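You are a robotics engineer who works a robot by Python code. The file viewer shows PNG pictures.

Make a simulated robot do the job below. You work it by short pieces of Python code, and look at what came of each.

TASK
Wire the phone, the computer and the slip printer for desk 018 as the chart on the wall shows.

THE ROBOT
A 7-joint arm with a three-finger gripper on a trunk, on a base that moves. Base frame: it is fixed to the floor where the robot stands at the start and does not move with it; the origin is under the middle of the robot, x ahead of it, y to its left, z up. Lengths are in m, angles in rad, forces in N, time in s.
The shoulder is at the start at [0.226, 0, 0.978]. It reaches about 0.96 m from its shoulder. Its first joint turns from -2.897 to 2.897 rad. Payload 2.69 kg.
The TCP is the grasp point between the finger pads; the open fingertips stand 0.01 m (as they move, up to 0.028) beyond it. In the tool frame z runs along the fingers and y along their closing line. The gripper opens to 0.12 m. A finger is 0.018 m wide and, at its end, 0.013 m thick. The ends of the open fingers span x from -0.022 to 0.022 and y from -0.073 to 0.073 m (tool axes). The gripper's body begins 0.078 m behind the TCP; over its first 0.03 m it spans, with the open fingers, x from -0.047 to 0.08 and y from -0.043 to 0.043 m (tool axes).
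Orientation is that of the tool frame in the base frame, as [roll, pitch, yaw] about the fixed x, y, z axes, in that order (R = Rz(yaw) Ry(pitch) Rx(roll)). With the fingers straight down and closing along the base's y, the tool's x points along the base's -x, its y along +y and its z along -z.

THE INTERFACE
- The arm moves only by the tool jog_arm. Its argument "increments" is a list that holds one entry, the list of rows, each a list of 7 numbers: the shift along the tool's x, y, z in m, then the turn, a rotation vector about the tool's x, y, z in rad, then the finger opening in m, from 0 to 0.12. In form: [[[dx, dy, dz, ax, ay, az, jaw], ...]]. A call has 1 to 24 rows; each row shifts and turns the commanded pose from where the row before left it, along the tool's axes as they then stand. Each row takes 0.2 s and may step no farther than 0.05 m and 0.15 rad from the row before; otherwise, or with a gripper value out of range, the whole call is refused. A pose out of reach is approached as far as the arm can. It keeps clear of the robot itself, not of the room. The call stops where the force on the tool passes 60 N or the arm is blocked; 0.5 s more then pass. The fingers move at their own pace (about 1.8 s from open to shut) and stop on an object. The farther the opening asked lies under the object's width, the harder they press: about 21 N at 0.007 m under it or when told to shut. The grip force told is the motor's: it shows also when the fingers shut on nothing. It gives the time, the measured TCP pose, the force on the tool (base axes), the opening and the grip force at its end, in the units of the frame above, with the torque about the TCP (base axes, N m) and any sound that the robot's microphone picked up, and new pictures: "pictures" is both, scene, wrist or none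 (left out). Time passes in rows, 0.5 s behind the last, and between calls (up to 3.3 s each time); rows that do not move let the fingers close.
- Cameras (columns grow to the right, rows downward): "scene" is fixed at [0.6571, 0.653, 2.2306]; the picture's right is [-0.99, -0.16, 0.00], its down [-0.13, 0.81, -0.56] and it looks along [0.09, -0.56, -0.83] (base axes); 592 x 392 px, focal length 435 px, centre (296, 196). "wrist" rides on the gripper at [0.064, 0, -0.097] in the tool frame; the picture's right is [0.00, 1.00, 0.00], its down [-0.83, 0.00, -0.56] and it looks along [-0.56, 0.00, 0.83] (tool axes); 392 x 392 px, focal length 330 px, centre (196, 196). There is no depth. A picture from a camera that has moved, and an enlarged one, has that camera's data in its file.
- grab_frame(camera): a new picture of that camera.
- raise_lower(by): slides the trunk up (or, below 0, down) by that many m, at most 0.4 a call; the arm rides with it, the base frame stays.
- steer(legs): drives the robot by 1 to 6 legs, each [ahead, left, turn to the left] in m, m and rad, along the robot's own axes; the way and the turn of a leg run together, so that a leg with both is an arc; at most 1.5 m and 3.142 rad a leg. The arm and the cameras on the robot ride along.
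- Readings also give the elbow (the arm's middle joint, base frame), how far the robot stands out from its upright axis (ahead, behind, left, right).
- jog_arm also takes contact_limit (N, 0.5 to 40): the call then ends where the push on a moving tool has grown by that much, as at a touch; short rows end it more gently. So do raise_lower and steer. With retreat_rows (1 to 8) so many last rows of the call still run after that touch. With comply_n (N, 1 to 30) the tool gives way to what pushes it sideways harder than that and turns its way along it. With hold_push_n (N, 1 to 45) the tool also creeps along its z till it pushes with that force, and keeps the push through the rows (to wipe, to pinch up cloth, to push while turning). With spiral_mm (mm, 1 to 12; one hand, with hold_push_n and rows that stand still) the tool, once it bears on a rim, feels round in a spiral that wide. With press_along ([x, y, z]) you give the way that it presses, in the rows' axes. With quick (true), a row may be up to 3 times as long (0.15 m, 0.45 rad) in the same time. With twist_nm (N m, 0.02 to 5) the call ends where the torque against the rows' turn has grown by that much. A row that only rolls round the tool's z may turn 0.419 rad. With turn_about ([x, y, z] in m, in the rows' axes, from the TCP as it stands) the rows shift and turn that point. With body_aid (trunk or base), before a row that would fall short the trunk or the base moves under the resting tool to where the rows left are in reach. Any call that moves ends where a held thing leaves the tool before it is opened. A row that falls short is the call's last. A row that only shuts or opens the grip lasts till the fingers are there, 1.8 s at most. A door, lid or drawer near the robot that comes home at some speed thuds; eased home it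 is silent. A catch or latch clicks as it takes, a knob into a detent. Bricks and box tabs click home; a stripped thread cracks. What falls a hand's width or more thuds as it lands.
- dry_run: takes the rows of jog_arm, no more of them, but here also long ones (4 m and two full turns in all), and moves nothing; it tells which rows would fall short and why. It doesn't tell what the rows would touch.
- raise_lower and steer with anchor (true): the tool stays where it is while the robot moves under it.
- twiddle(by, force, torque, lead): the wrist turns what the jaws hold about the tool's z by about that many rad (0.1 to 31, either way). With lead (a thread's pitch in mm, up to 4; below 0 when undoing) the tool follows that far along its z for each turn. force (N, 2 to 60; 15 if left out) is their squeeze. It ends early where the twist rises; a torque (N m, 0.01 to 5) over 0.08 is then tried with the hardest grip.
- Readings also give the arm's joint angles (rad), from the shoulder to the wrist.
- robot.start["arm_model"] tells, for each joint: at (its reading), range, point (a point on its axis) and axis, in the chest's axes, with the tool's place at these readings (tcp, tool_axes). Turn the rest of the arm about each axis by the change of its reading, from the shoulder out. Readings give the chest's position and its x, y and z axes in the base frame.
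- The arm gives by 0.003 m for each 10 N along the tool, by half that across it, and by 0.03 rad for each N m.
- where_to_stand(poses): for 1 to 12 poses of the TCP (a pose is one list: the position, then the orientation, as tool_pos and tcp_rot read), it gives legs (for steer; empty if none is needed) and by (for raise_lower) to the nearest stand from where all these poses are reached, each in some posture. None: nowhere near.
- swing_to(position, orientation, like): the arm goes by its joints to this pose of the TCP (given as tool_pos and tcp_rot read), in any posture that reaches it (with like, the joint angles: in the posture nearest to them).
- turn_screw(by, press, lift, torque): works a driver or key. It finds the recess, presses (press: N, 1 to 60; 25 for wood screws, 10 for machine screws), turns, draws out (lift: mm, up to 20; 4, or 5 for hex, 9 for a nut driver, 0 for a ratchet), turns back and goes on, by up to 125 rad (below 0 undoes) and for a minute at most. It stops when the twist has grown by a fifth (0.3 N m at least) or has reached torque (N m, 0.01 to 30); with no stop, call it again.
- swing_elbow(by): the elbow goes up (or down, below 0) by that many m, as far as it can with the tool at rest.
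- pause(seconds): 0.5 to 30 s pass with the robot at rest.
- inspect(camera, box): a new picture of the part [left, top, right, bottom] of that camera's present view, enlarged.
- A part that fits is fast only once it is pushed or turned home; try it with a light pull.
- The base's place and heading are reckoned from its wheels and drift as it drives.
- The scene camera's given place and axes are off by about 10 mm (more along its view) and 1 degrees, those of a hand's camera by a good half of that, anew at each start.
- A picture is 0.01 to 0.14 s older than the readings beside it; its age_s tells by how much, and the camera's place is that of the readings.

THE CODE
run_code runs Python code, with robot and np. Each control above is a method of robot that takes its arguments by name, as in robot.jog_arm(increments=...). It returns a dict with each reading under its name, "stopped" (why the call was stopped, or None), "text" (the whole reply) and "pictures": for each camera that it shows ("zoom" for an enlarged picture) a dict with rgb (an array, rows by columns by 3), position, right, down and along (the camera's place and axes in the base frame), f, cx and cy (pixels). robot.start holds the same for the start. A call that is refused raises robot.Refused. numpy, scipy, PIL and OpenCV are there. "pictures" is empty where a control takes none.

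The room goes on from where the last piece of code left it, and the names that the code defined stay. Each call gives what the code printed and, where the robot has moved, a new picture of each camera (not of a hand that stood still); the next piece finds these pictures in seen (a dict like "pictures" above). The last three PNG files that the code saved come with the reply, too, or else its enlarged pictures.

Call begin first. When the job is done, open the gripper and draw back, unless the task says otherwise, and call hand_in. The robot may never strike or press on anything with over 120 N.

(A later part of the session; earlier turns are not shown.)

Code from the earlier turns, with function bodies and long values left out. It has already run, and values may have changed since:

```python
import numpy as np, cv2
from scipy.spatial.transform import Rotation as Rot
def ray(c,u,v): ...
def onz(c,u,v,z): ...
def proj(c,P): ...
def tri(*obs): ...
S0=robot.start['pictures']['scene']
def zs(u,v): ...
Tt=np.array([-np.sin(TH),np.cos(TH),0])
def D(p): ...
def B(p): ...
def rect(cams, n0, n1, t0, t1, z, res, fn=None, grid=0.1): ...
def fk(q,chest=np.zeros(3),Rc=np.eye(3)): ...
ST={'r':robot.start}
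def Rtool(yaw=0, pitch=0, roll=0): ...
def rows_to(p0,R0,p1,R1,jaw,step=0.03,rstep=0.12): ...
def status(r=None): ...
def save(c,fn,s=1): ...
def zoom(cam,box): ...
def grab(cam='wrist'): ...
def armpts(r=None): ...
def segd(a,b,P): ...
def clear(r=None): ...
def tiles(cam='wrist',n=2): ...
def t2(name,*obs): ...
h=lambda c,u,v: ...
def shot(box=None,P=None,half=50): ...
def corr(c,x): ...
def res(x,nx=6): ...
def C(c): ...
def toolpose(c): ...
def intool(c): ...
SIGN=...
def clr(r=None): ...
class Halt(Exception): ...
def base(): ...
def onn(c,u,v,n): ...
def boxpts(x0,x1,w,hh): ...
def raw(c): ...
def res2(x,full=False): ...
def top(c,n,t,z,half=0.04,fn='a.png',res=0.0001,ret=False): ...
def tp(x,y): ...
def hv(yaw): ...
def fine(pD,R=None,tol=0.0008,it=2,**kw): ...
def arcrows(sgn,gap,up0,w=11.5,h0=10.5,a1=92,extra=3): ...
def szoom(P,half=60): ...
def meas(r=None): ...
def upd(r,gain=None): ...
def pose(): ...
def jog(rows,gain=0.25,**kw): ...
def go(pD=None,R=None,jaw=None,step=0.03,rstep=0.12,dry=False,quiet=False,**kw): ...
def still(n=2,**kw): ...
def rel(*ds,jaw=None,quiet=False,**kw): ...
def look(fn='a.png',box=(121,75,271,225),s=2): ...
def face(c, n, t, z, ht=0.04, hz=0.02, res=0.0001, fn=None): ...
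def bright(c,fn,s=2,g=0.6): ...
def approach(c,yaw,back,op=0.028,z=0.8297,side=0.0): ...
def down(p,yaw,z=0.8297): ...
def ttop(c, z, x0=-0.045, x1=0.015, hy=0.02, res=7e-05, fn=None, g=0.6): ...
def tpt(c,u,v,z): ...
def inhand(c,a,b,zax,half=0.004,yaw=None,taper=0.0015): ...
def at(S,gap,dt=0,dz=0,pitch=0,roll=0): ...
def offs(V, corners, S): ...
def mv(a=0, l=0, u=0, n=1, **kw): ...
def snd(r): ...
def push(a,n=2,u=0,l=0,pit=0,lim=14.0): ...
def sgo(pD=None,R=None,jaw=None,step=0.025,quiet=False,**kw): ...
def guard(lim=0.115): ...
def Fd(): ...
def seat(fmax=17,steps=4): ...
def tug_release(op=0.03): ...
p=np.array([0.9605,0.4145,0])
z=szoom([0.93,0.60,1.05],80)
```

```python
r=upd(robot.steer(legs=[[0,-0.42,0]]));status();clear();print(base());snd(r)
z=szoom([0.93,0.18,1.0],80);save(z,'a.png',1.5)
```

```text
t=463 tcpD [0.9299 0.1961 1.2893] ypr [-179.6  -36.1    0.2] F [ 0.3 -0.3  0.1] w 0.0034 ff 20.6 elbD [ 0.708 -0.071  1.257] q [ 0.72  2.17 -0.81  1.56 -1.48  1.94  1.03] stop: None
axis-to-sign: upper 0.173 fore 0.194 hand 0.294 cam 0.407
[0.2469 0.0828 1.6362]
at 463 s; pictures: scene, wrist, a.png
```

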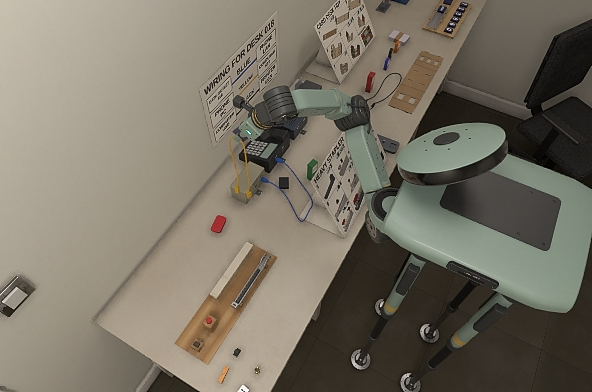

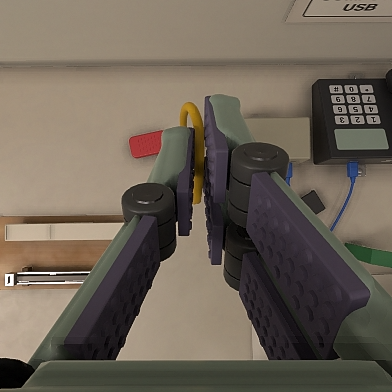

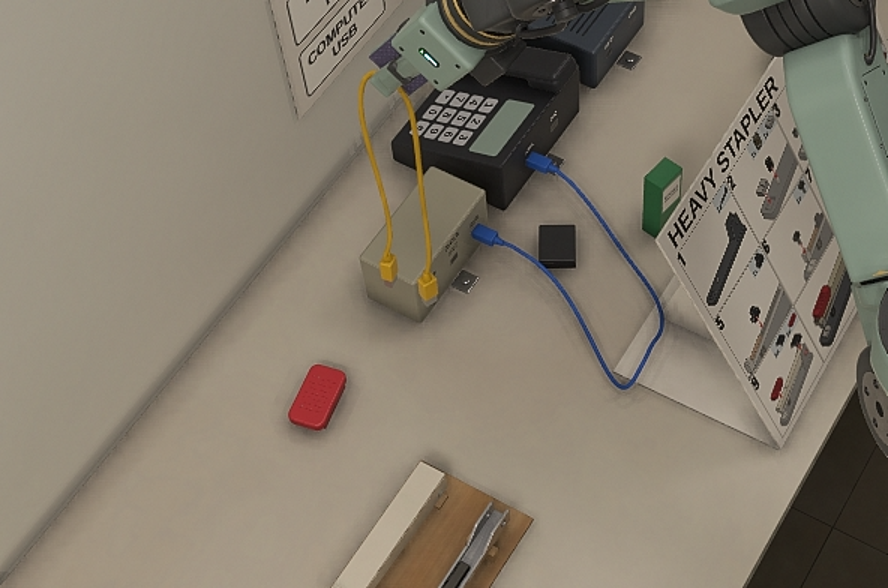

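```python
r=upd(robot.steer(legs=[[0,-0.43,0]]));status();clear();print(base());snd(r)
still(5)
z=szoom([0.93,-0.25,0.98],70);save(z,'a.png',1.5)
c=C(grab());save(c,'b.png',2)
```

```text
t=470 tcpD [ 0.9423 -0.2213  1.2916] ypr [-180.   -36.     0.2] F [-0.4 -0.9  0.1] w 0.0034 ff 20.6 elbD [ 0.717 -0.491  1.251] q [ 0.72  2.17 -0.81  1.56 -1.48  1.94  1.03] stop: None
axis-to-sign: upper 0.191 fore 0.248 hand 0.286 cam 0.401
[ 0.2628 -0.3352  1.4643]
at 472 s; pictures: scene, wrist, a.png, b.png
```

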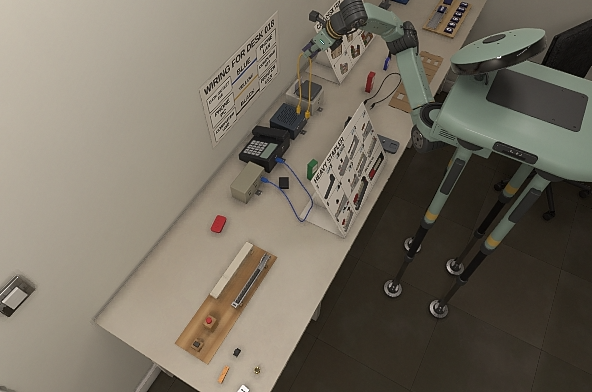

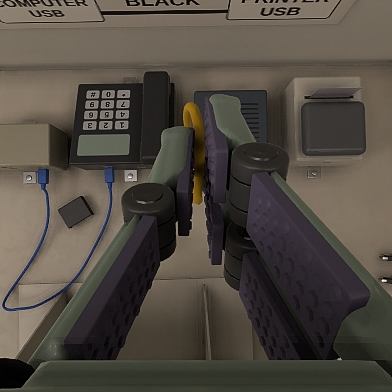

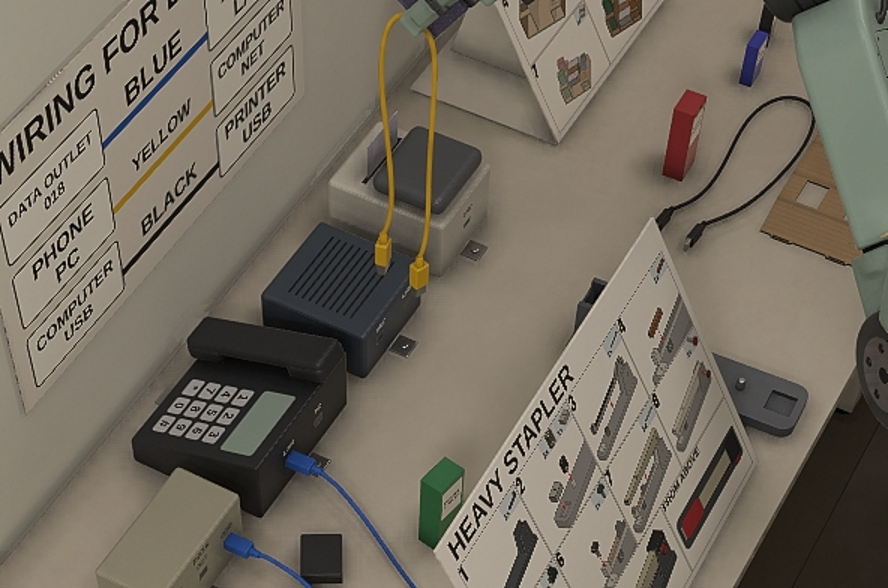

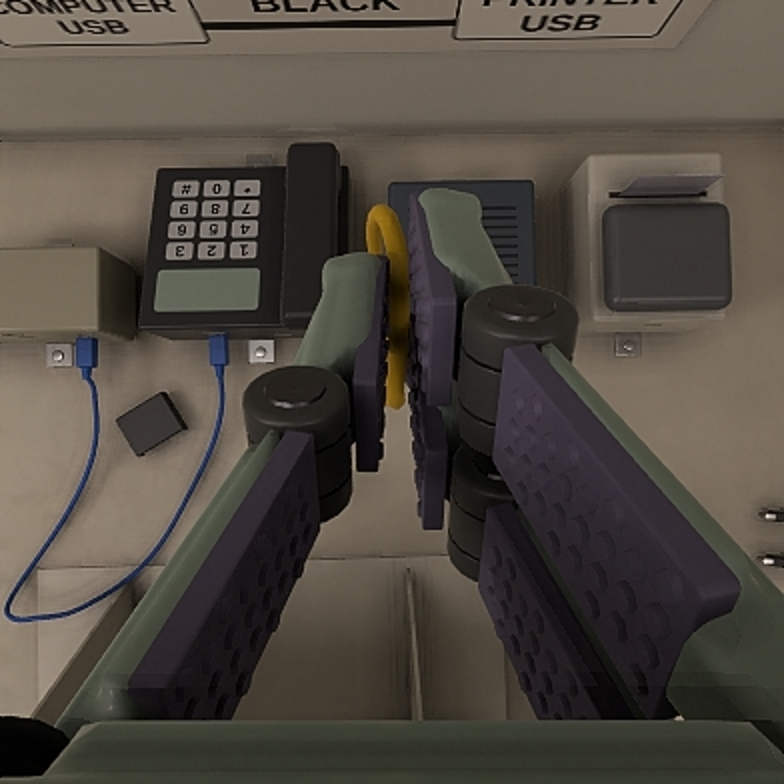

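```python
for nm,uv in dict(outlet=(58,355),phone=(261,351),printer=(626,344)).items(): print(nm,D(onz(c,uv[0]/2,uv[1]/2,0.805)))
for nm,uv in dict(signbase_l=(38,570),signbase=(500,560),strut=(409,568),blk1=(770,514),blk2=(772,561)).items(): print(nm,D(onz(c,uv[0]/2,uv[1]/2,0.803)))
def ont(c,u,v,t):
    p,d=ray(c,u,v);return D(p+d*(t-p@Tt)/(d@Tt))
# scene camera offset from known screws
print('scene phone screw',D(onz(z,325/1.5,462/1.5,0.805)),'printer',D(onz(z,473/1.5,250/1.5,0.805)),'comp',D(onz(z,403/1.5,346/1.5,0.805)))
for uv in [(383,277),(421,297),(415,18)]: print(ont(z,uv[0]/1.5,uv[1]/1.5,-0.25))
```

```text
outlet [0.9869 0.082  0.805 ]
phone [ 0.9917 -0.1029  0.805 ]
printer [ 1.0002 -0.4381  0.805 ]
signbase_l [0.792  0.0965 0.803 ]
signbase [ 0.8023 -0.3222  0.803 ]
strut [ 0.7948 -0.2393  0.803 ]
blk1 [ 0.8448 -0.5701  0.803 ]
blk2 [ 0.8021 -0.5712  0.803 ]
scene phone screw [ 1.0024 -0.144   0.805 ] printer [ 1.0118 -0.4802  0.805 ] comp [ 1.0101 -0.3191  0.805 ]
[ 0.9962 -0.25    0.9736]
[ 0.9549 -0.25    0.9677]
[ 0.9682 -0.25    1.2803]
at 472 s; pictures: none, as the robot has not moved
```

```python
SIGN[:,1]+=0.004
sgo([0.905,-0.235,1.22],Rtool(-180,-25),step=0.012)
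sgo([0.91,-0.235,1.165],Rtool(-180,-10),step=0.010);still(4)
z=szoom([0.92,-0.28,0.92],60);save(z,'a.png',1.5)
sgo([0.91,-0.25,1.14],Rtool(-180,-5),step=0.008)
sgo([0.91,-0.29,1.115],Rtool(-180,0),step=0.008)
z=szoom([0.92,-0.28,0.92],60);save(z,'b.png',1.5)
```

```text
t=474 tcpD [ 0.9037 -0.235   1.219 ] ypr [180.  -25.3   0.1] F [-0.2 -0.8 -0.3] w 0.0034 ff 20.7 elbD [ 0.725 -0.518  1.223] q [ 0.78  2.06 -0.8   1.74 -1.32  2.    1.16] stop: None
  min clear arm 0.192 hand 0.207
t=476 tcpD [ 0.9109 -0.2327  1.1638] ypr [180. -10.   0.] F [-0.5 -0.4 -0.4] w 0.0034 ff 20.8 elbD [ 0.744 -0.516  1.207] q [ 0.74  2.01 -0.95  1.66 -1.18  2.02  1.16] stop: None
  min clear arm 0.178 hand 0.177
t=478 tcpD [ 0.909  -0.2507  1.1395] ypr [179.9  -4.8  -0. ] F [ 0.8  0.3 -0.2] w 0.0034 ff 20.9 elbD [ 0.741 -0.522  1.188] q [ 0.77  1.98 -0.99  1.66 -1.13  2.02  1.13] stop: None
  min clear arm 0.178 hand 0.166
t=479 tcpD [ 0.9101 -0.29    1.114 ] ypr [179.9  -0.1   0.1] F [ 0.2 -0.7 -0.4] w 0.0034 ff 21.3 elbD [ 0.722 -0.552  1.18 ] q [ 0.87  1.95 -1.04  1.68 -1.09  2.01  1.05] stop: None
  min clear arm 0.180 hand 0.156
at 479 s; pictures: scene, wrist, a.png, b.png
```

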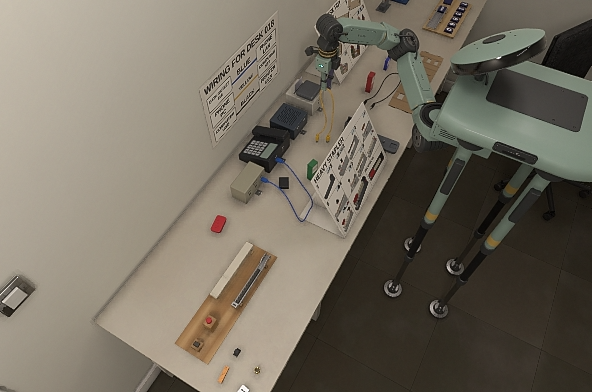

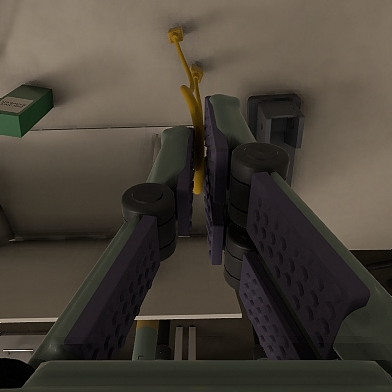

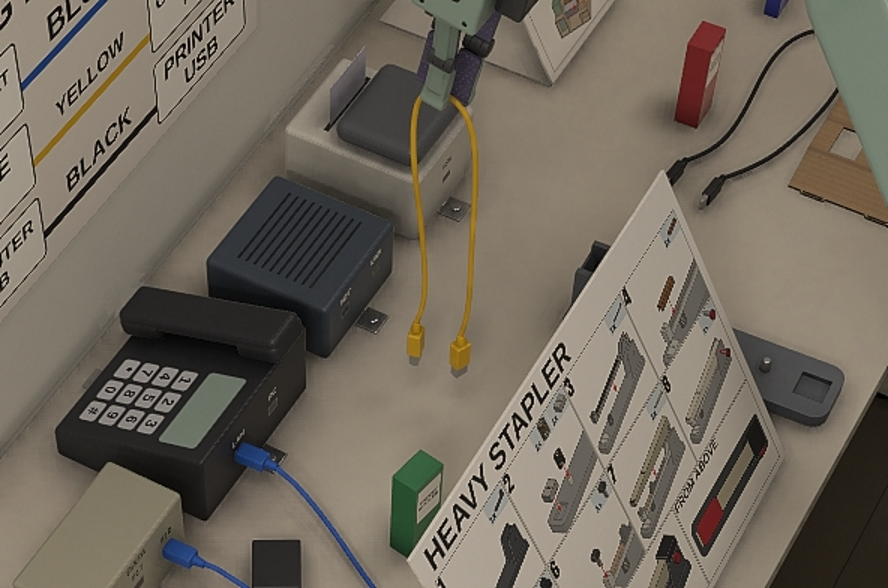

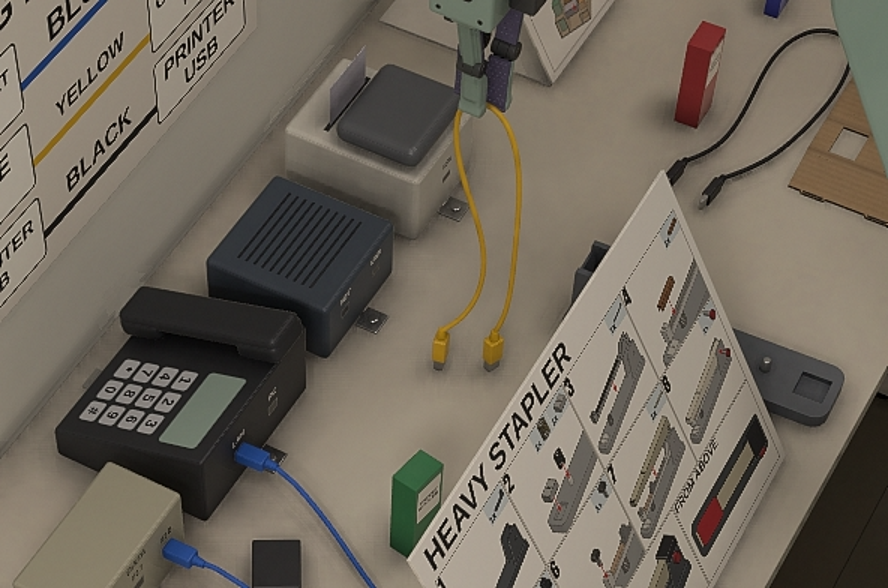

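```python
sgo([0.865,-0.275,1.105],Rtool(-180,0),step=0.008)
z=szoom([0.92,-0.28,0.88],45);save(z,'a.png',1.5)
sgo([0.85,-0.28,1.08],Rtool(-180,0),step=0.008)
z=szoom([0.92,-0.28,0.88],45);save(z,'b.png',1.5)
```

```text
t=481 tcpD [ 0.8656 -0.2756  1.104 ] ypr [179.9  -0.2   0.2] F [0.1 0.1 0.5] w 0.0034 ff 20.8 elbD [ 0.702 -0.565  1.198] q [ 0.95  2.   -1.03  1.84 -0.98  1.92  1.14] stop: None
  min clear arm 0.191 hand 0.110
t=482 tcpD [ 0.8495 -0.2791  1.0793] ypr [179.9  -0.2   0.1] F [-0.5 -0.5 -0.9] w 0.0034 ff 21.3 elbD [ 0.694 -0.578  1.185] q [ 1.    1.96 -1.03  1.94 -0.98  1.88  1.18] stop: None
  min clear arm 0.203 hand 0.088
at 482 s; pictures: scene, wrist, a.png, b.png
```

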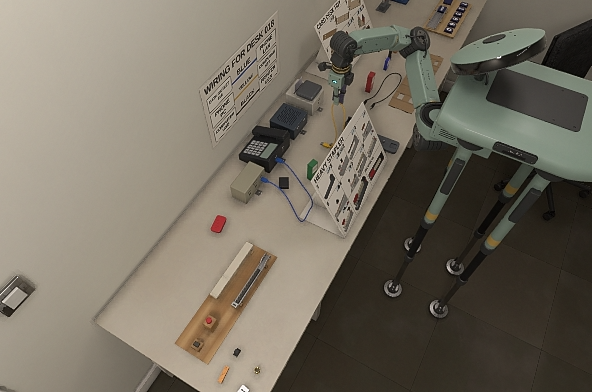

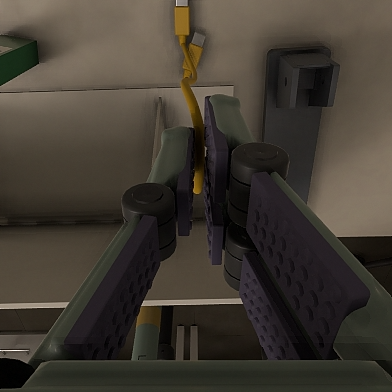

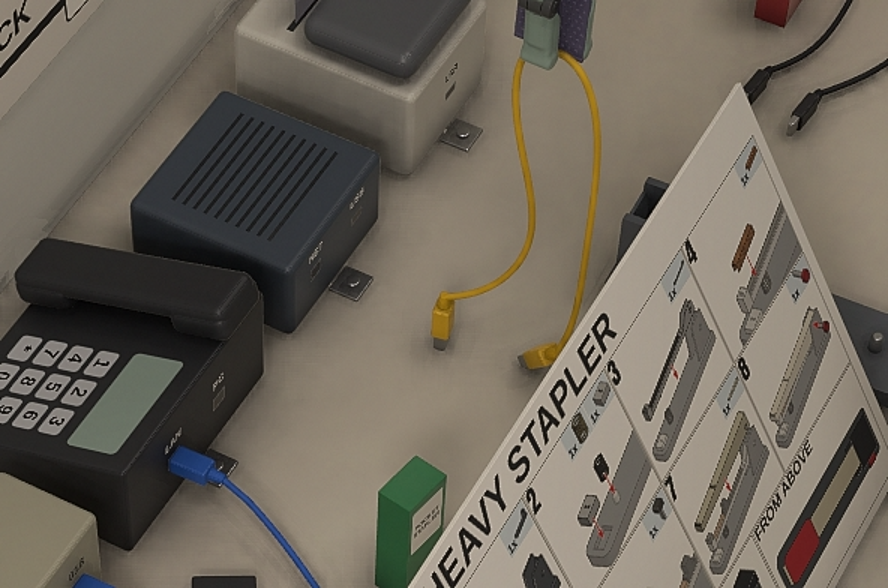

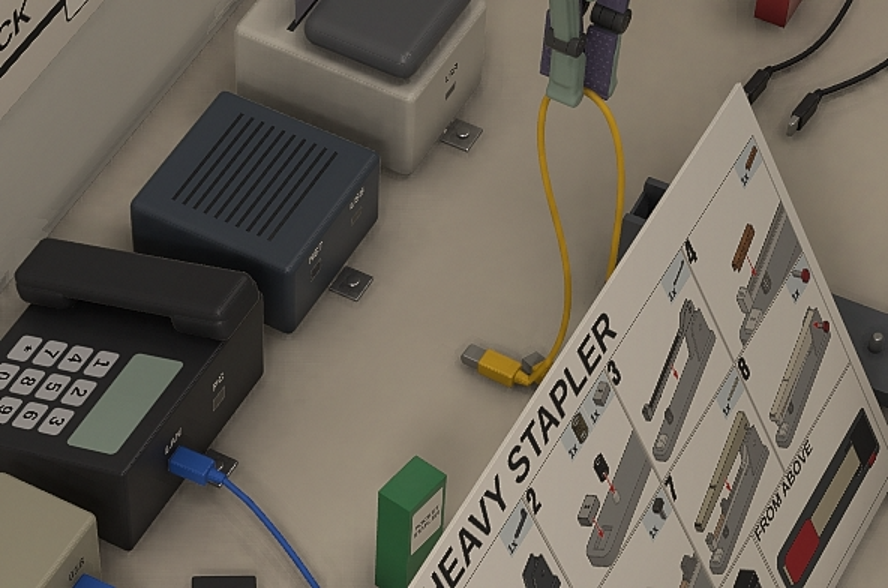

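```python
sgo([0.87,-0.27,1.12],Rtool(-180,0),step=0.01)
sgo([0.90,-0.26,1.175],Rtool(-180,-12),step=0.01)
sgo([0.955,-0.235,1.175],Rtool(-180,-12),step=0.008);still(5)
z=szoom([0.94,-0.26,0.88],45);save(z,'a.png',1.5)
sgo([0.955,-0.235,1.14],Rtool(-180,-5),step=0.007)
z=szoom([0.94,-0.26,0.88],45);save(z,'b.png',1.5)
```

```text
t=484 tcpD [ 0.8696 -0.2699  1.121 ] ypr [-179.7   -0.1    0. ] F [ 0.2 -0.2 -0.6] w 0.0034 ff 21.3 elbD [ 0.704 -0.553  1.205] q [ 0.92  2.03 -1.02  1.78 -0.96  1.94  1.12] stop: None
  min clear arm 0.202 hand 0.088
t=486 tcpD [ 0.8997 -0.2593  1.1767] ypr [-179.7  -11.7   -0.1] F [0.1 0.  0.5] w 0.0034 ff 21.5 elbD [ 0.695 -0.538  1.234] q [ 0.91  2.11 -0.96  1.7  -1.08  1.91  1.06] stop: None
  min clear arm 0.202 hand 0.120
t=489 tcpD [ 0.9556 -0.2364  1.1765] ypr [179.8 -12.3   0. ] F [-0.9 -0.2 -0.8] w 0.0034 ff 20.6 elbD [ 0.723 -0.498  1.239] q [ 0.76  2.14 -1.1   1.52 -1.16  1.88  0.99] stop: None
  min clear arm 0.190 hand 0.175
t=492 tcpD [ 0.9563 -0.2345  1.1398] ypr [179.9  -5.    0.1] F [ 0.1 -0.4  0. ] w 0.0034 ff 20.9 elbD [ 0.741 -0.498  1.221] q [ 0.72  2.08 -1.16  1.51 -1.13  1.92  1.  ] stop: None
  min clear arm 0.177 hand 0.207
at 492 s; pictures: scene, wrist, a.png, b.png
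```

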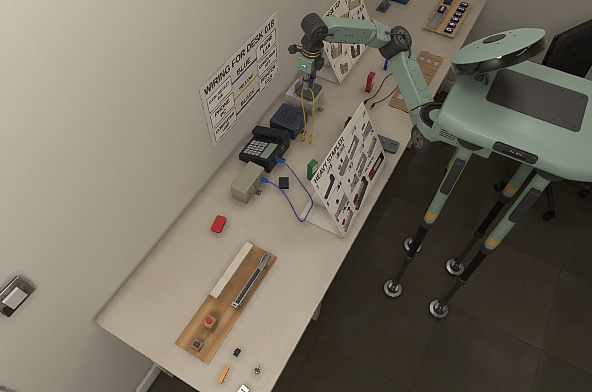

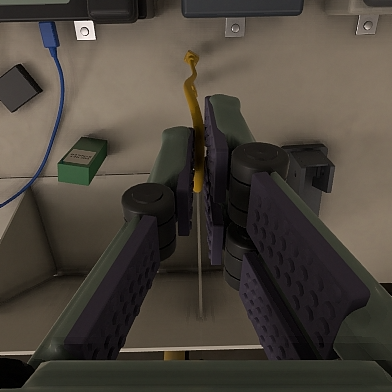

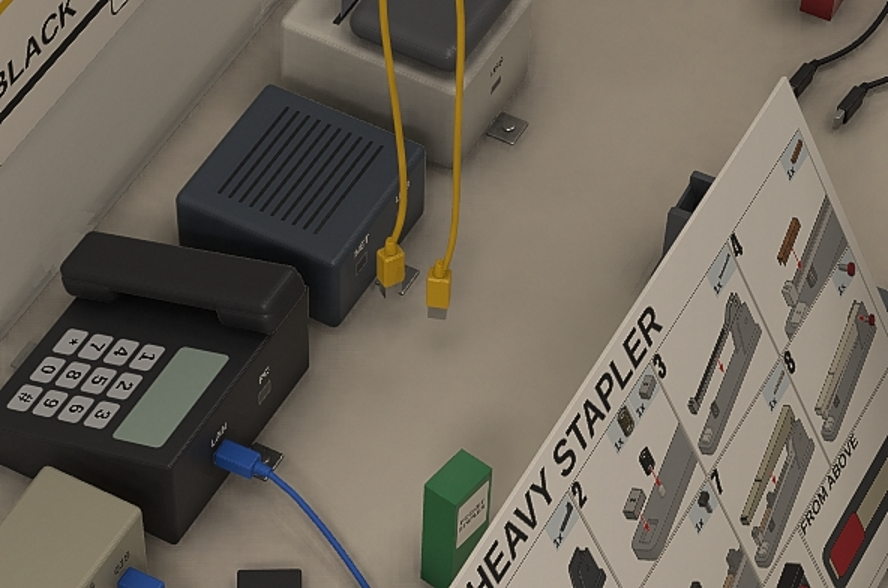

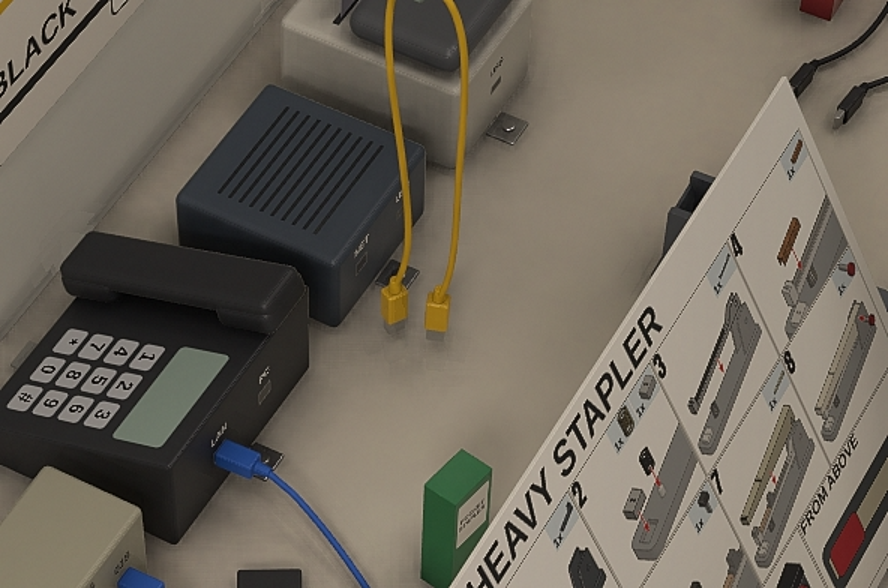

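```python
sgo([0.945,-0.24,1.125],Rtool(-180,-2),step=0.006)
sgo([0.91,-0.26,1.105],Rtool(-180,0),step=0.008)
z=szoom([0.92,-0.28,0.85],36);save(z,'a.png',1.5)
sgo([0.885,-0.28,1.08],Rtool(-180,0),step=0.008)
z=szoom([0.92,-0.28,0.85],36);save(z,'b.png',1.5)
```

```text
t=496 tcpD [ 0.9446 -0.2396  1.1236] ypr [179.8  -1.9  -0.4] F [ 0.1 -0.2 -0.7] w 0.0034 ff 21.0 elbD [ 0.742 -0.509  1.21 ] q [ 0.74  2.05 -1.16  1.54 -1.09  1.93  1.02] stop: None
  min clear arm 0.177 hand 0.191
t=497 tcpD [ 0.9093 -0.2605  1.1045] ypr [179.9   0.1  -0.1] F [0.6 0.7 0.1] w 0.0034 ff 20.8 elbD [ 0.728 -0.536  1.201] q [ 0.84  2.01 -1.11  1.7  -1.04  1.92  1.08] stop: None
  min clear arm 0.178 hand 0.152
t=499 tcpD [ 0.8854 -0.2806  1.0789] ypr [180.    0.1  -0.2] F [-0.  -0.8 -0.2] w 0.0034 ff 20.9 elbD [ 0.707 -0.564  1.184] q [ 0.95  1.97 -1.09  1.84 -1.03  1.89  1.1 ] stop: None
  min clear arm 0.191 hand 0.123
at 499 s; pictures: scene, wrist, a.png, b.png
```

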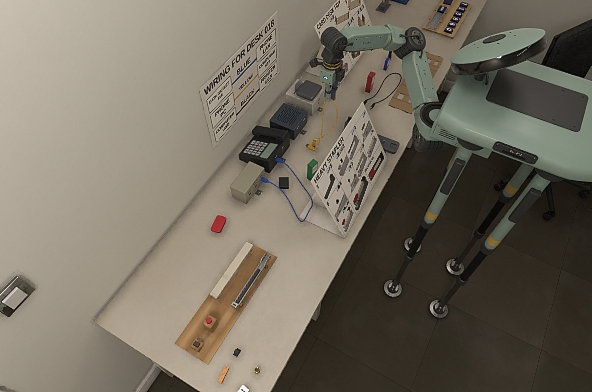

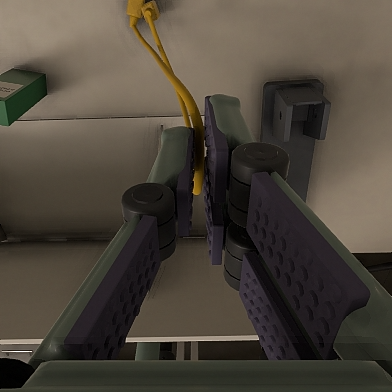

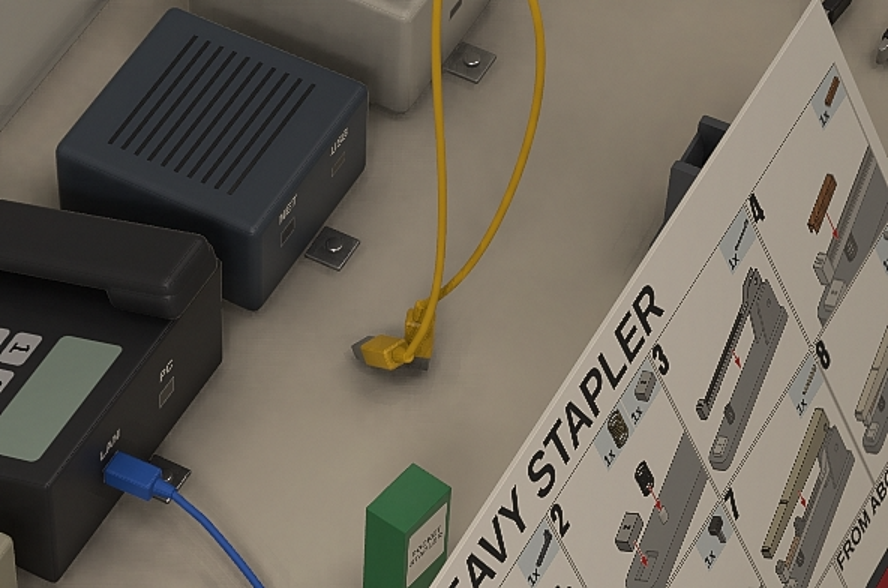

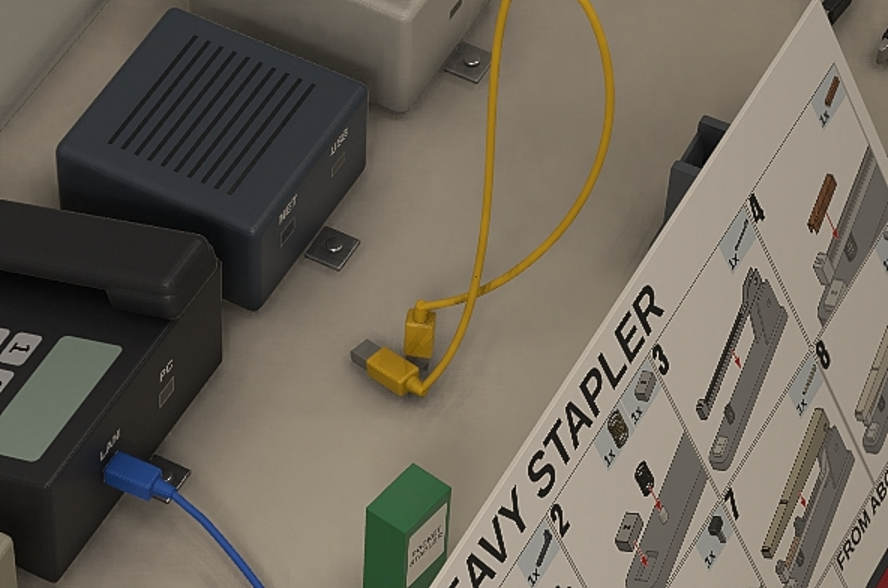

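```python
sgo([0.895,-0.345,1.05],Rtool(-180,0),step=0.008)
z=szoom([0.92,-0.30,0.85],36);save(z,'a.png',1.5)
sgo([0.905,-0.41,1.0],Rtool(-180,0),step=0.01)
z=szoom([0.92,-0.30,0.85],36);save(z,'b.png',1.5)
```

```text
t=501 tcpD [ 0.8958 -0.3452  1.0496] ypr [179.9  -0.1   0.2] F [-0.8  0.8 -0.7] w 0.0034 ff 21.4 elbD [ 0.672 -0.603  1.171] q [ 1.1   1.93 -1.13  1.87 -1.08  1.85  0.95] stop: None
  min clear arm 0.200 hand 0.123
t=504 tcpD [ 0.9052 -0.4094  0.9991] ypr [179.9  -0.1   0.2] F [-0.3 -0.5  0.2] w 0.0034 ff 20.9 elbD [ 0.63  -0.633  1.15 ] q [ 1.24  1.88 -1.23  1.9  -1.17  1.77  0.78] stop: None
  min clear arm 0.211 hand 0.135
at 504 s; pictures: scene, wrist, a.png, b.png
```

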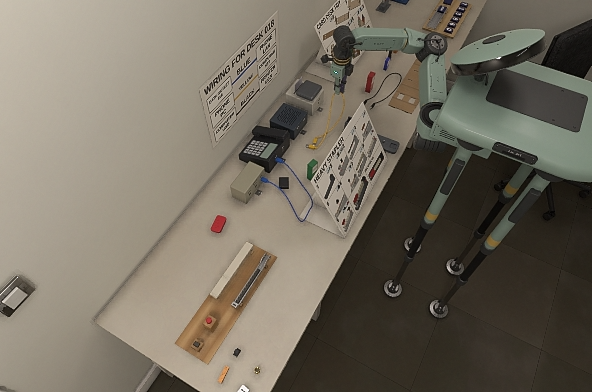

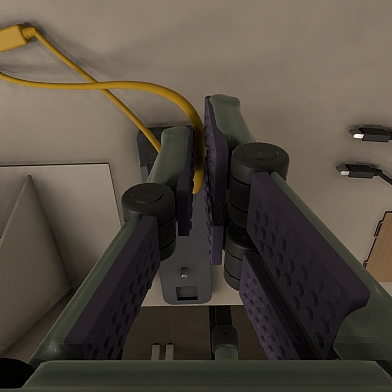

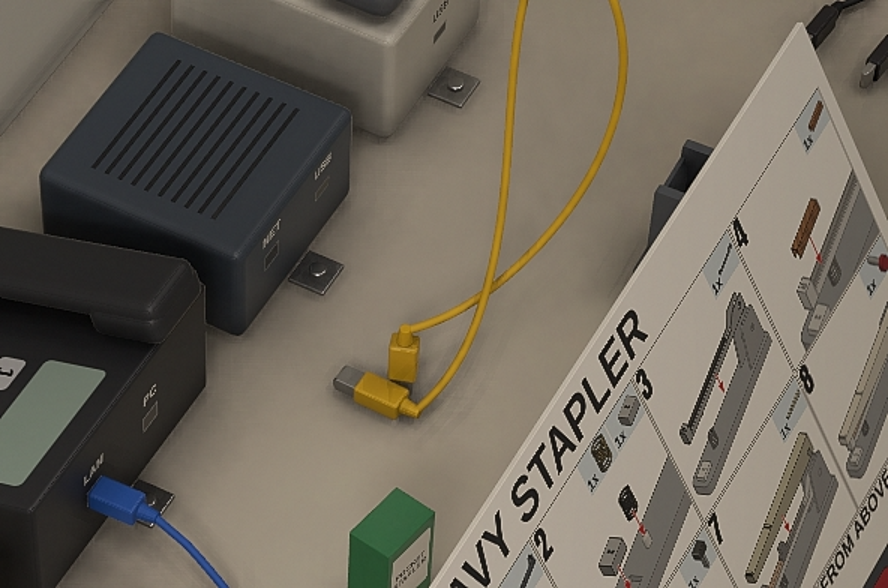

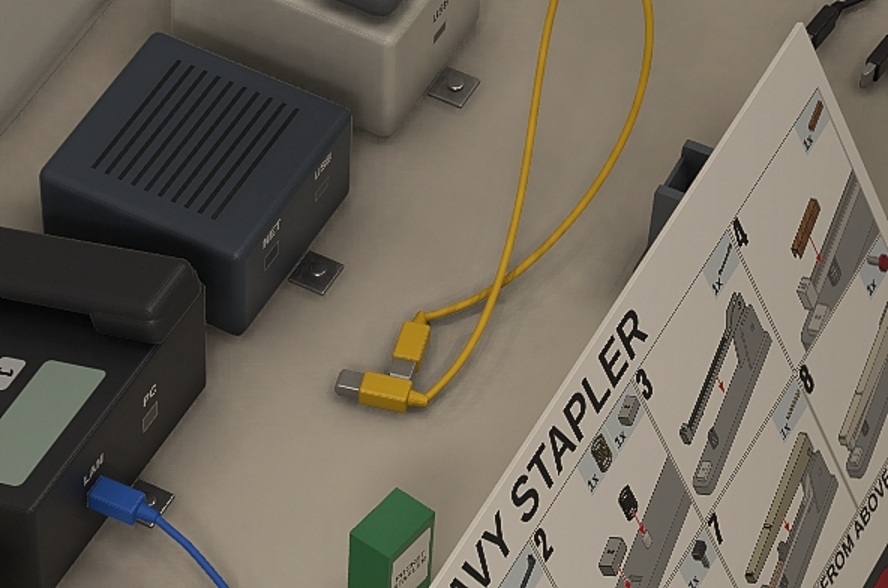

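```python
sgo([0.91,-0.47,0.925],Rtool(-180,0),step=0.012)
z=szoom([0.92,-0.33,0.85],36);save(z,'a.png',1.5)
sgo([0.91,-0.50,0.865],Rtool(-180,0),step=0.012)
sgo([0.91,-0.515,0.833],Rtool(-180,0),step=0.008)
z=szoom([0.92,-0.33,0.85],36);save(z,'b.png',1.5)
```

```text
t=506 tcpD [ 0.9114 -0.47    0.9249] ypr [-179.9    0.2   -0.1] F [-1.   1.  -0.6] w 0.0034 ff 20.8 elbD [ 0.608 -0.656  1.104] q [ 1.33  1.76 -1.36  1.92 -1.31  1.7   0.65] stop: None
  min clear arm 0.215 hand 0.167
t=508 tcpD [ 0.9108 -0.4981  0.8659] ypr [-179.9    0.2   -0.2] F [0.3 1.  0.8] w 0.0034 ff 20.9 elbD [ 0.593 -0.671  1.073] q [ 1.38  1.68 -1.46  1.94 -1.42  1.63  0.58] stop: None
  min clear arm 0.217 hand 0.208
t=509 tcpD [ 0.9121 -0.5161  0.8321] ypr [180.    0.2  -0.2] F [-0.5  0.4  0.2] w 0.0034 ff 21.0 elbD [ 0.587 -0.673  1.056] q [ 1.4   1.64 -1.52  1.92 -1.48  1.59  0.54] stop: None
  min clear arm 0.217 hand 0.229
at 509 s; pictures: scene, wrist, a.png, b.png
```

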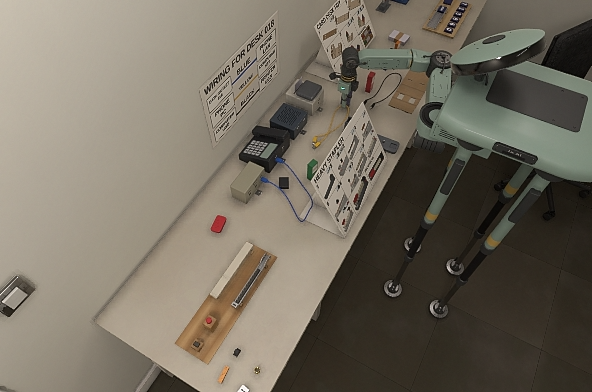

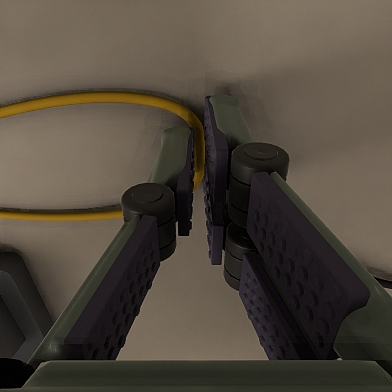

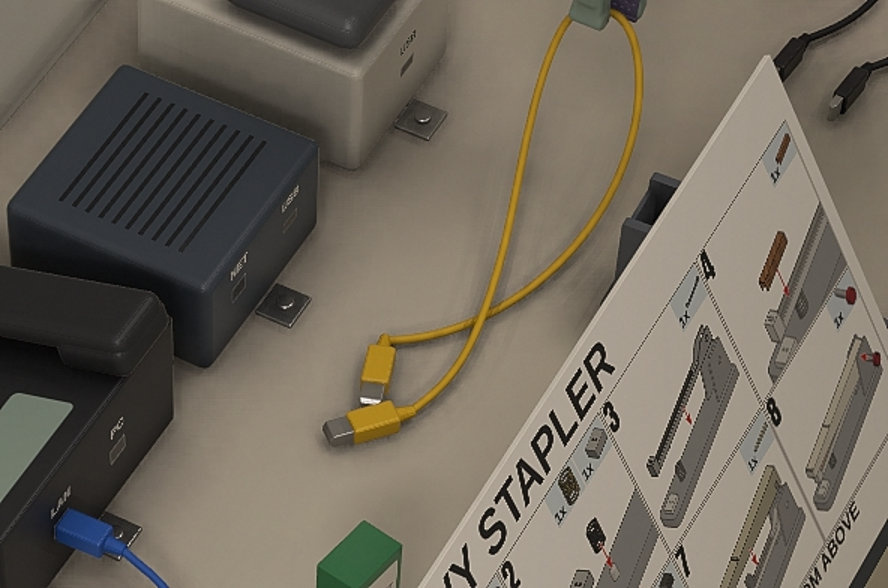

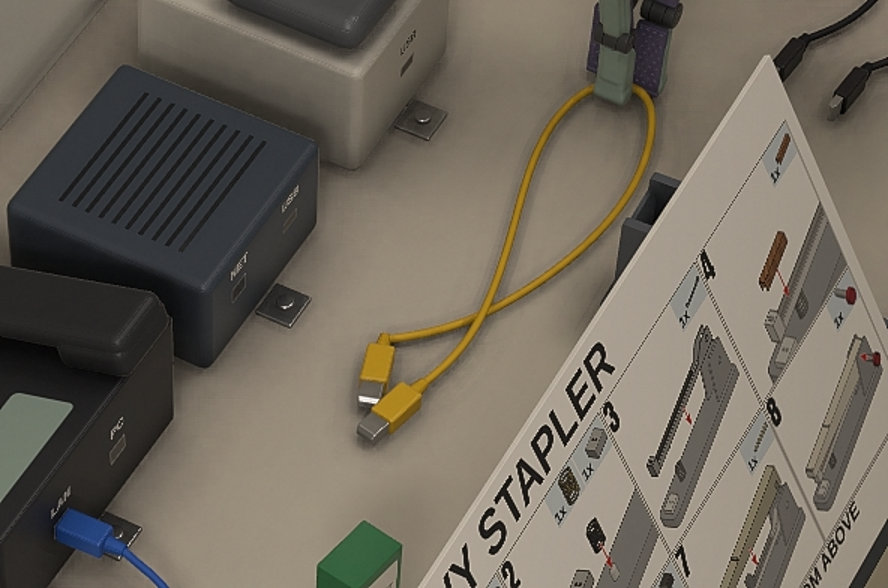

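```python
rel((0,0,2.5))
rel((0,0,0),jaw=0.02);still(2)
sgo([0.91,-0.51,0.90],Rtool(-180),step=0.012)
sgo([0.92,-0.30,0.95],Rtool(-255),jaw=0.07)
sgo([0.92,-0.265,0.91],Rtool(-265));still(2)
c=C(shot(P=[0.925,-0.245,0.81],half=75));save(c,'b.png',2)
top(c,0.925,-0.245,0.811,half=0.05,res=0.000125)
```

```text
t=510 tcpD [ 0.9121 -0.5158  0.8308] ypr [-179.9    0.2   -0.1] F [-0.7  0.6  0.8] w 0.0034 ff 21.4 elbD [ 0.591 -0.674  1.057] q [ 1.41  1.64 -1.52  1.92 -1.49  1.59  0.54] stop: None
t=510 tcpD [ 0.9104 -0.5159  0.8283] ypr [-179.9    0.2   -0.1] F [-0.1  0.2 -0.3] w 0.0197 ff 0.0 elbD [ 0.584 -0.672  1.056] q [ 1.41  1.64 -1.52  1.93 -1.49  1.59  0.54] stop: None
t=512 tcpD [ 0.9093 -0.5104  0.8991] ypr [-179.9    0.2   -0.1] F [0.1 0.4 0.2] w 0.0197 ff 0.0 elbD [ 0.589 -0.667  1.092] q [ 1.4   1.73 -1.41  1.9  -1.36  1.67  0.55] stop: None
  min clear arm 0.217 hand 0.237
t=516 tcpD [ 0.9176 -0.2994  0.9496] ypr [105.   -0.1   0. ] F [ 0.3  0.  -0.3] w 0.0698 ff 0.1 elbD [ 0.697 -0.585  1.166] q [ 1.01  1.95 -1.4   1.96 -1.16  1.58  2.31] stop: None
  min clear arm 0.153 hand 0.156
t=517 tcpD [ 0.9214 -0.2673  0.9097] ypr [94.9 -0.  -0.4] F [ 0.6  1.2 -0.1] w 0.0698 ff 0.1 elbD [ 0.721 -0.568  1.158] q [ 0.92  1.92 -1.49  1.98 -1.22  1.5   2.57] stop: None
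  min clear arm 0.129 hand 0.156
at 518 s; pictures: scene, wrist, b.png, a.png
```

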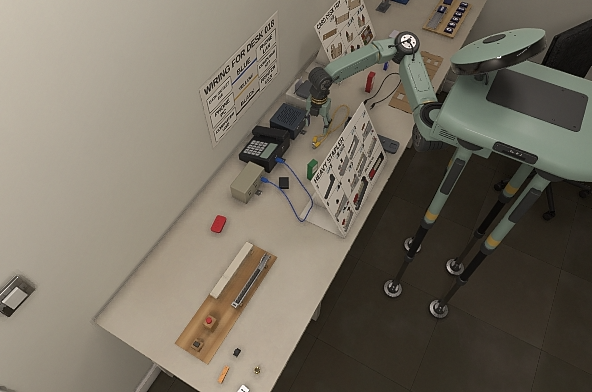

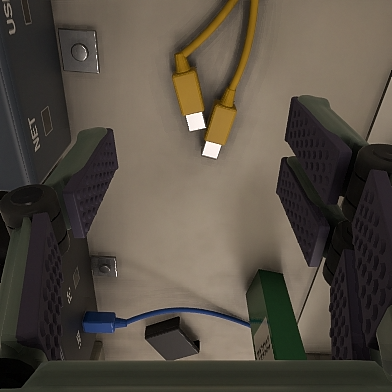

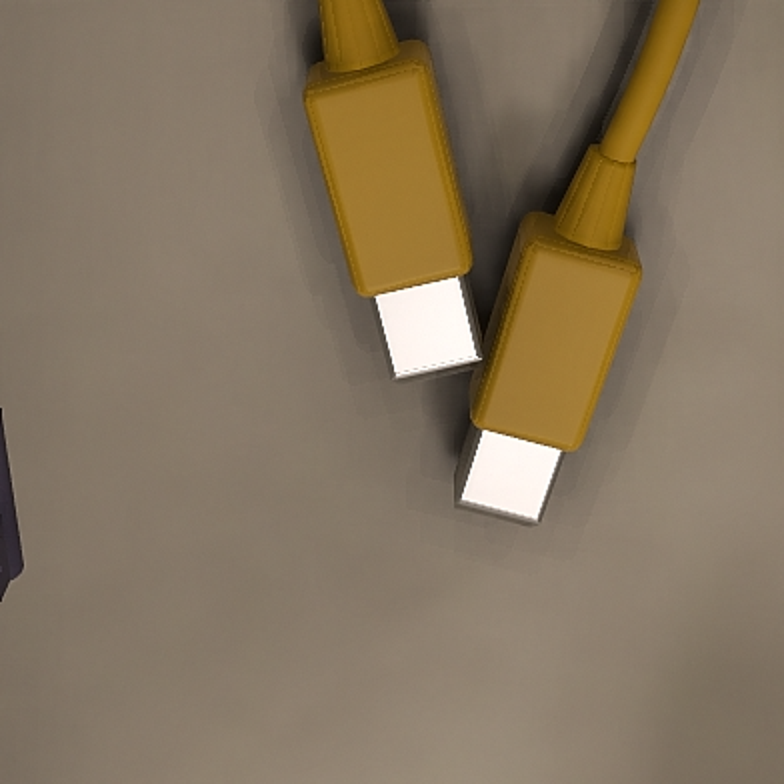

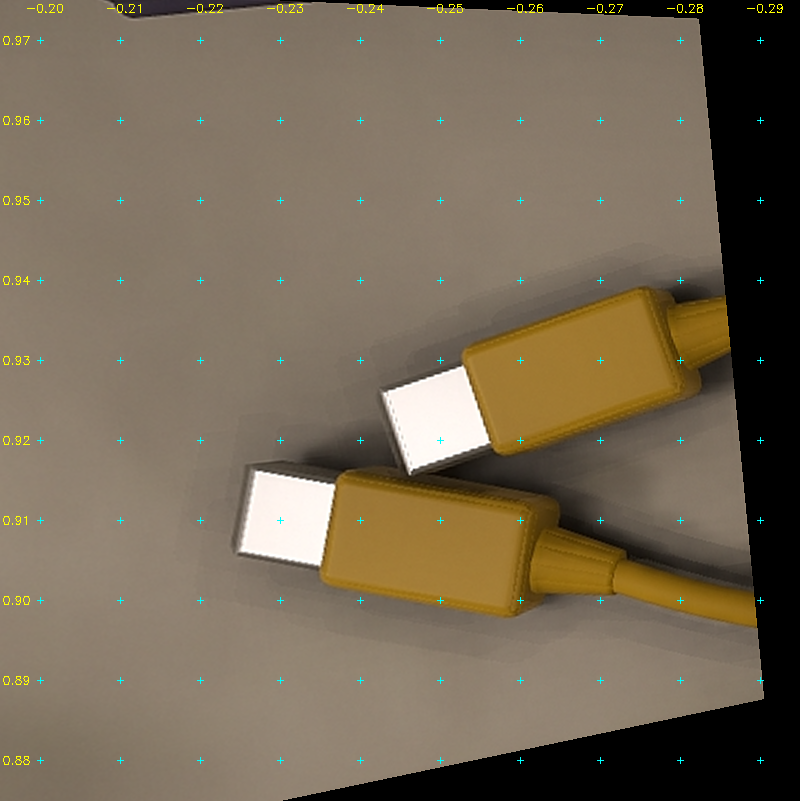

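```python
sgo([0.90,-0.33,1.0],Rtool(-265))
sgo([0.87,-0.36,1.12],Rtool(-265))
upd(robot.swing_elbow(by=0.1));status();clear()
def fkpose(q):
    r=ST['r'];pts,R=fk(np.array(q),np.array(r['chest position']),np.array(r['chest axes']).T)
    U,_,Vt=np.linalg.svd(R);return pts[7],Rot.from_matrix(U@Vt).as_euler('xyz')
q=np.array(ST['r']['joint angles']);qa=q.copy();qa[5]=0.25
qb=qa.copy();qb[4]+=np.pi;qb[5]=-0.25;qb[6]-=np.pi
qc=qb.copy();qc[5]=-q[5]
for a,b in ((q,qa),(qa,qb),(qb,qc)):
    print(np.array([D(fkpose(a+(b-a)*s)[0]) for s in (0,0.25,0.5,0.75,1)]))
```

```text
t=520 tcpD [ 0.9001 -0.3287  0.9992] ypr [95.   0.2 -0. ] F [0.8 0.4 0.5] w 0.0698 ff 0.0 elbD [ 0.667 -0.603  1.184] q [ 1.11  1.98 -1.28  1.95 -1.09  1.67  2.43] stop: None
  min clear arm 0.128 hand 0.139
t=521 tcpD [ 0.8708 -0.362   1.1206] ypr [95.   0.2 -0. ] F [ 1.  -0.3  0.5] w 0.0698 ff 0.1 elbD [ 0.626 -0.594  1.222] q [ 1.21  2.09 -1.06  1.79 -0.92  1.88  2.33] stop: None
  min clear arm 0.185 hand 0.125
t=522 tcpD [ 0.8709 -0.3617  1.1202] ypr [95.   0.1  0.1] F [-0.1 -0.7 -0.6] w 0.0698 ff 0.0 elbD [ 0.627 -0.596  1.223] q [ 1.21  2.09 -1.06  1.79 -0.92  1.88  2.33] stop: None
axis-to-sign: upper 0.221 fore 0.268 hand 0.125 cam 0.229
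[[ 0.8702 -0.3614  1.1197]
 [ 0.9319 -0.2912  1.1391]
 [ 0.9835 -0.2327  1.194 ]
 [ 1.0164 -0.1953  1.2754]
 [ 1.0254 -0.1852  1.3698]]
[[ 1.0254 -0.1852  1.3698]
 [ 1.0056 -0.1762  1.4072]
 [ 1.0181 -0.1934  1.4275]
 [ 1.0367 -0.2036  1.4072]
 [ 1.0253 -0.1852  1.3699]]
[[ 1.0253 -0.1852  1.3699]
 [ 1.0164 -0.1952  1.2755]
 [ 0.9835 -0.2326  1.1941]
 [ 0.9319 -0.2912  1.1391]
 [ 0.8702 -0.3613  1.1197]]
at 522 s; pictures: scene, wrist
```

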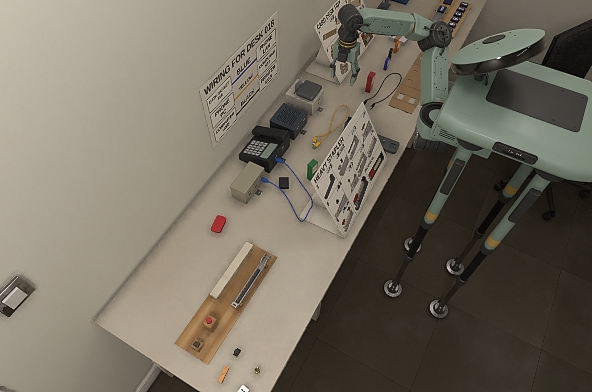

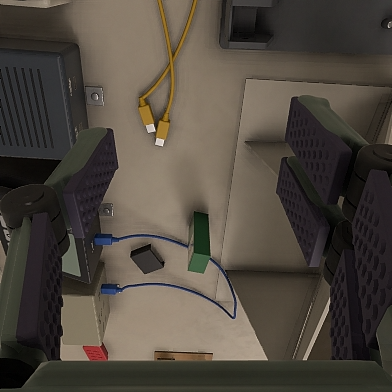

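```python
rel((0,0,0),jaw=0.03)
for qq in (qa,qb,qc):
    P_,E_=fkpose(qq)
    r=upd(robot.swing_to(position=[float(x) for x in P_],orientation=[float(x) for x in E_],like=[float(x) for x in qq]));status();clear();snd(r)
    if r['stopped'] or np.abs(np.array(r['joint angles'])-qq).max()>0.6: print('differs',qq);break
```

```text
t=522 tcpD [ 0.8709 -0.3617  1.1201] ypr [95.   0.1  0.1] F [0.6 0.2 0.6] w 0.0297 ff 0.1 elbD [ 0.627 -0.596  1.223] q [ 1.21  2.09 -1.06  1.79 -0.92  1.88  2.33] stop: None
t=525 tcpD [ 1.0256 -0.1845  1.3711] ypr [142.   43.4 -94.6] F [-0.2 -1.2  0.1] w 0.0297 ff 0.1 elbD [ 0.627 -0.595  1.232] q [ 1.22  2.1  -1.07  1.79 -0.87  0.24  2.29] stop: None
axis-to-sign: upper 0.222 fore 0.270 hand 0.310 cam 0.337
t=530 tcpD [ 1.025  -0.1844  1.3708] ypr [141.9  43.4 -95. ] F [ 0.5  0.5 -0.4] w 0.0297 ff 0.0 elbD [ 0.631 -0.599  1.222] q [ 1.2   2.08 -1.05  1.79  2.17 -0.26 -0.77] stop: None
axis-to-sign: upper 0.221 fore 0.268 hand 0.310 cam 0.338
t=532 tcpD [ 0.8701 -0.3619  1.1203] ypr [94.9  0.2  0. ] F [ 0.  -0.4 -0.8] w 0.0297 ff 0.1 elbD [ 0.63  -0.598  1.223] q [ 1.21  2.09 -1.06  1.79  2.22 -1.88 -0.81] stop: None
axis-to-sign: upper 0.222 fore 0.269 hand 0.126 cam 0.231
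at 532 s; pictures: scene, wrist
```

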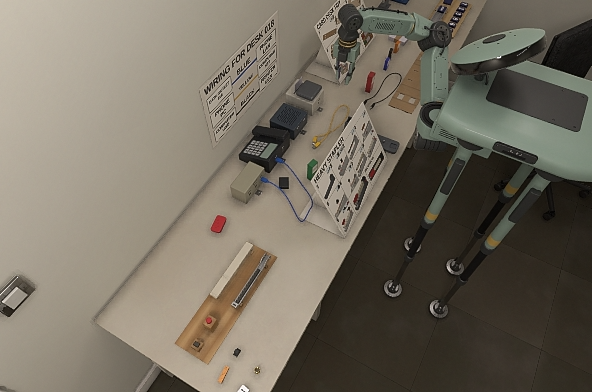

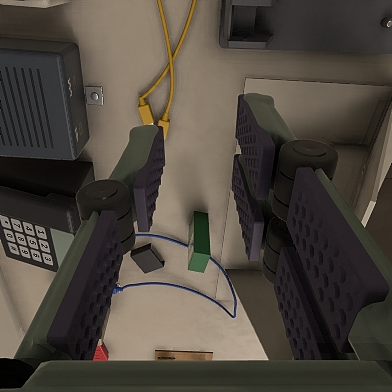

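```python
r=upd(robot.steer(legs=[[0,-0.085,0]]));status();clear();print(base())
sgo([0.93,-0.30,1.02],Rtool(30),jaw=0.06)
sgo([0.955,-0.254,0.96],Rtool(1));still(2)
N1=C(shot(P=[1.008,-0.254,0.838],half=40))
sgo([0.95,-0.254,0.89],Rtool(1));still(2)
N2=C(shot(P=[1.008,-0.254,0.838],half=40));WN=C(grab())
sgo([0.945,-0.135,0.895],Rtool(1));still(2)
P2=C(shot(P=[1.004,-0.128,0.838],half=40))
sgo([0.95,-0.135,0.96],Rtool(1));still(2)
P1=C(shot(P=[1.004,-0.128,0.838],half=40))
im=np.vstack([np.hstack([N1['rgb'],N2['rgb']]),np.hstack([P1['rgb'],P2['rgb']])])
bright({'rgb':im},'a.png',1);bright(WN,'b.png',2)
```

```text
t=533 tcpD [ 0.8723 -0.4518  1.1211] ypr [94.9  0.3 -0. ] F [ 0.  -0.3 -1.2] w 0.0297 ff 0.0 elbD [ 0.63  -0.685  1.227] q [ 1.21  2.09 -1.06  1.79  2.22 -1.88 -0.81] stop: None
axis-to-sign: upper 0.238 fore 0.318 hand 0.174 cam 0.286
[ 0.2599 -0.4155  1.4643]
t=537 tcpD [ 0.93   -0.2994  1.019 ] ypr [30.1  0.1  0.1] F [-0.1 -0.1 -0.3] w 0.0599 ff 0.1 elbD [ 0.753 -0.605  1.185] q [ 0.76  1.98 -1.3   1.78  2.04 -1.73  0.61] stop: None
  min clear arm 0.209 hand 0.117
t=538 tcpD [ 0.9544 -0.2528  0.9604] ypr [ 0.8 -0.2 -0.1] F [ 0.9 -0.4  0.4] w 0.0599 ff 0.0 elbD [ 0.79  -0.571  1.159] q [ 0.61  1.93 -1.44  1.73  1.94 -1.64  1.16] stop: None
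  min clear arm 0.176 hand 0.112
t=540 tcpD [ 0.9482 -0.2524  0.8894] ypr [ 1.  -0.1 -0. ] F [ 0.3 -0.2  0. ] w 0.0599 ff 0.1 elbD [ 0.795 -0.58   1.128] q [ 0.62  1.84 -1.54  1.82  1.84 -1.54  1.21] stop: None
  min clear arm 0.148 hand 0.111
t=542 tcpD [ 0.9475 -0.1332  0.8934] ypr [ 1.1  0.1 -0.1] F [-0.3 -0.7 -0.5] w 0.0599 ff 0.1 elbD [ 0.827 -0.475  1.128] q [ 0.3   1.84 -1.58  1.62  1.84 -1.55  1.32] stop: None
  min clear arm 0.127 hand 0.122
t=544 tcpD [ 0.9491 -0.1329  0.9609] ypr [1.  0.2 0.1] F [ 0.4  0.3 -0.5] w 0.0599 ff 0.0 elbD [ 0.822 -0.468  1.154] q [ 0.29  1.91 -1.5   1.55  1.91 -1.65  1.28] stop: None
  min clear arm 0.128 hand 0.107
at 545 s; pictures: scene, wrist, a.png, b.png
```

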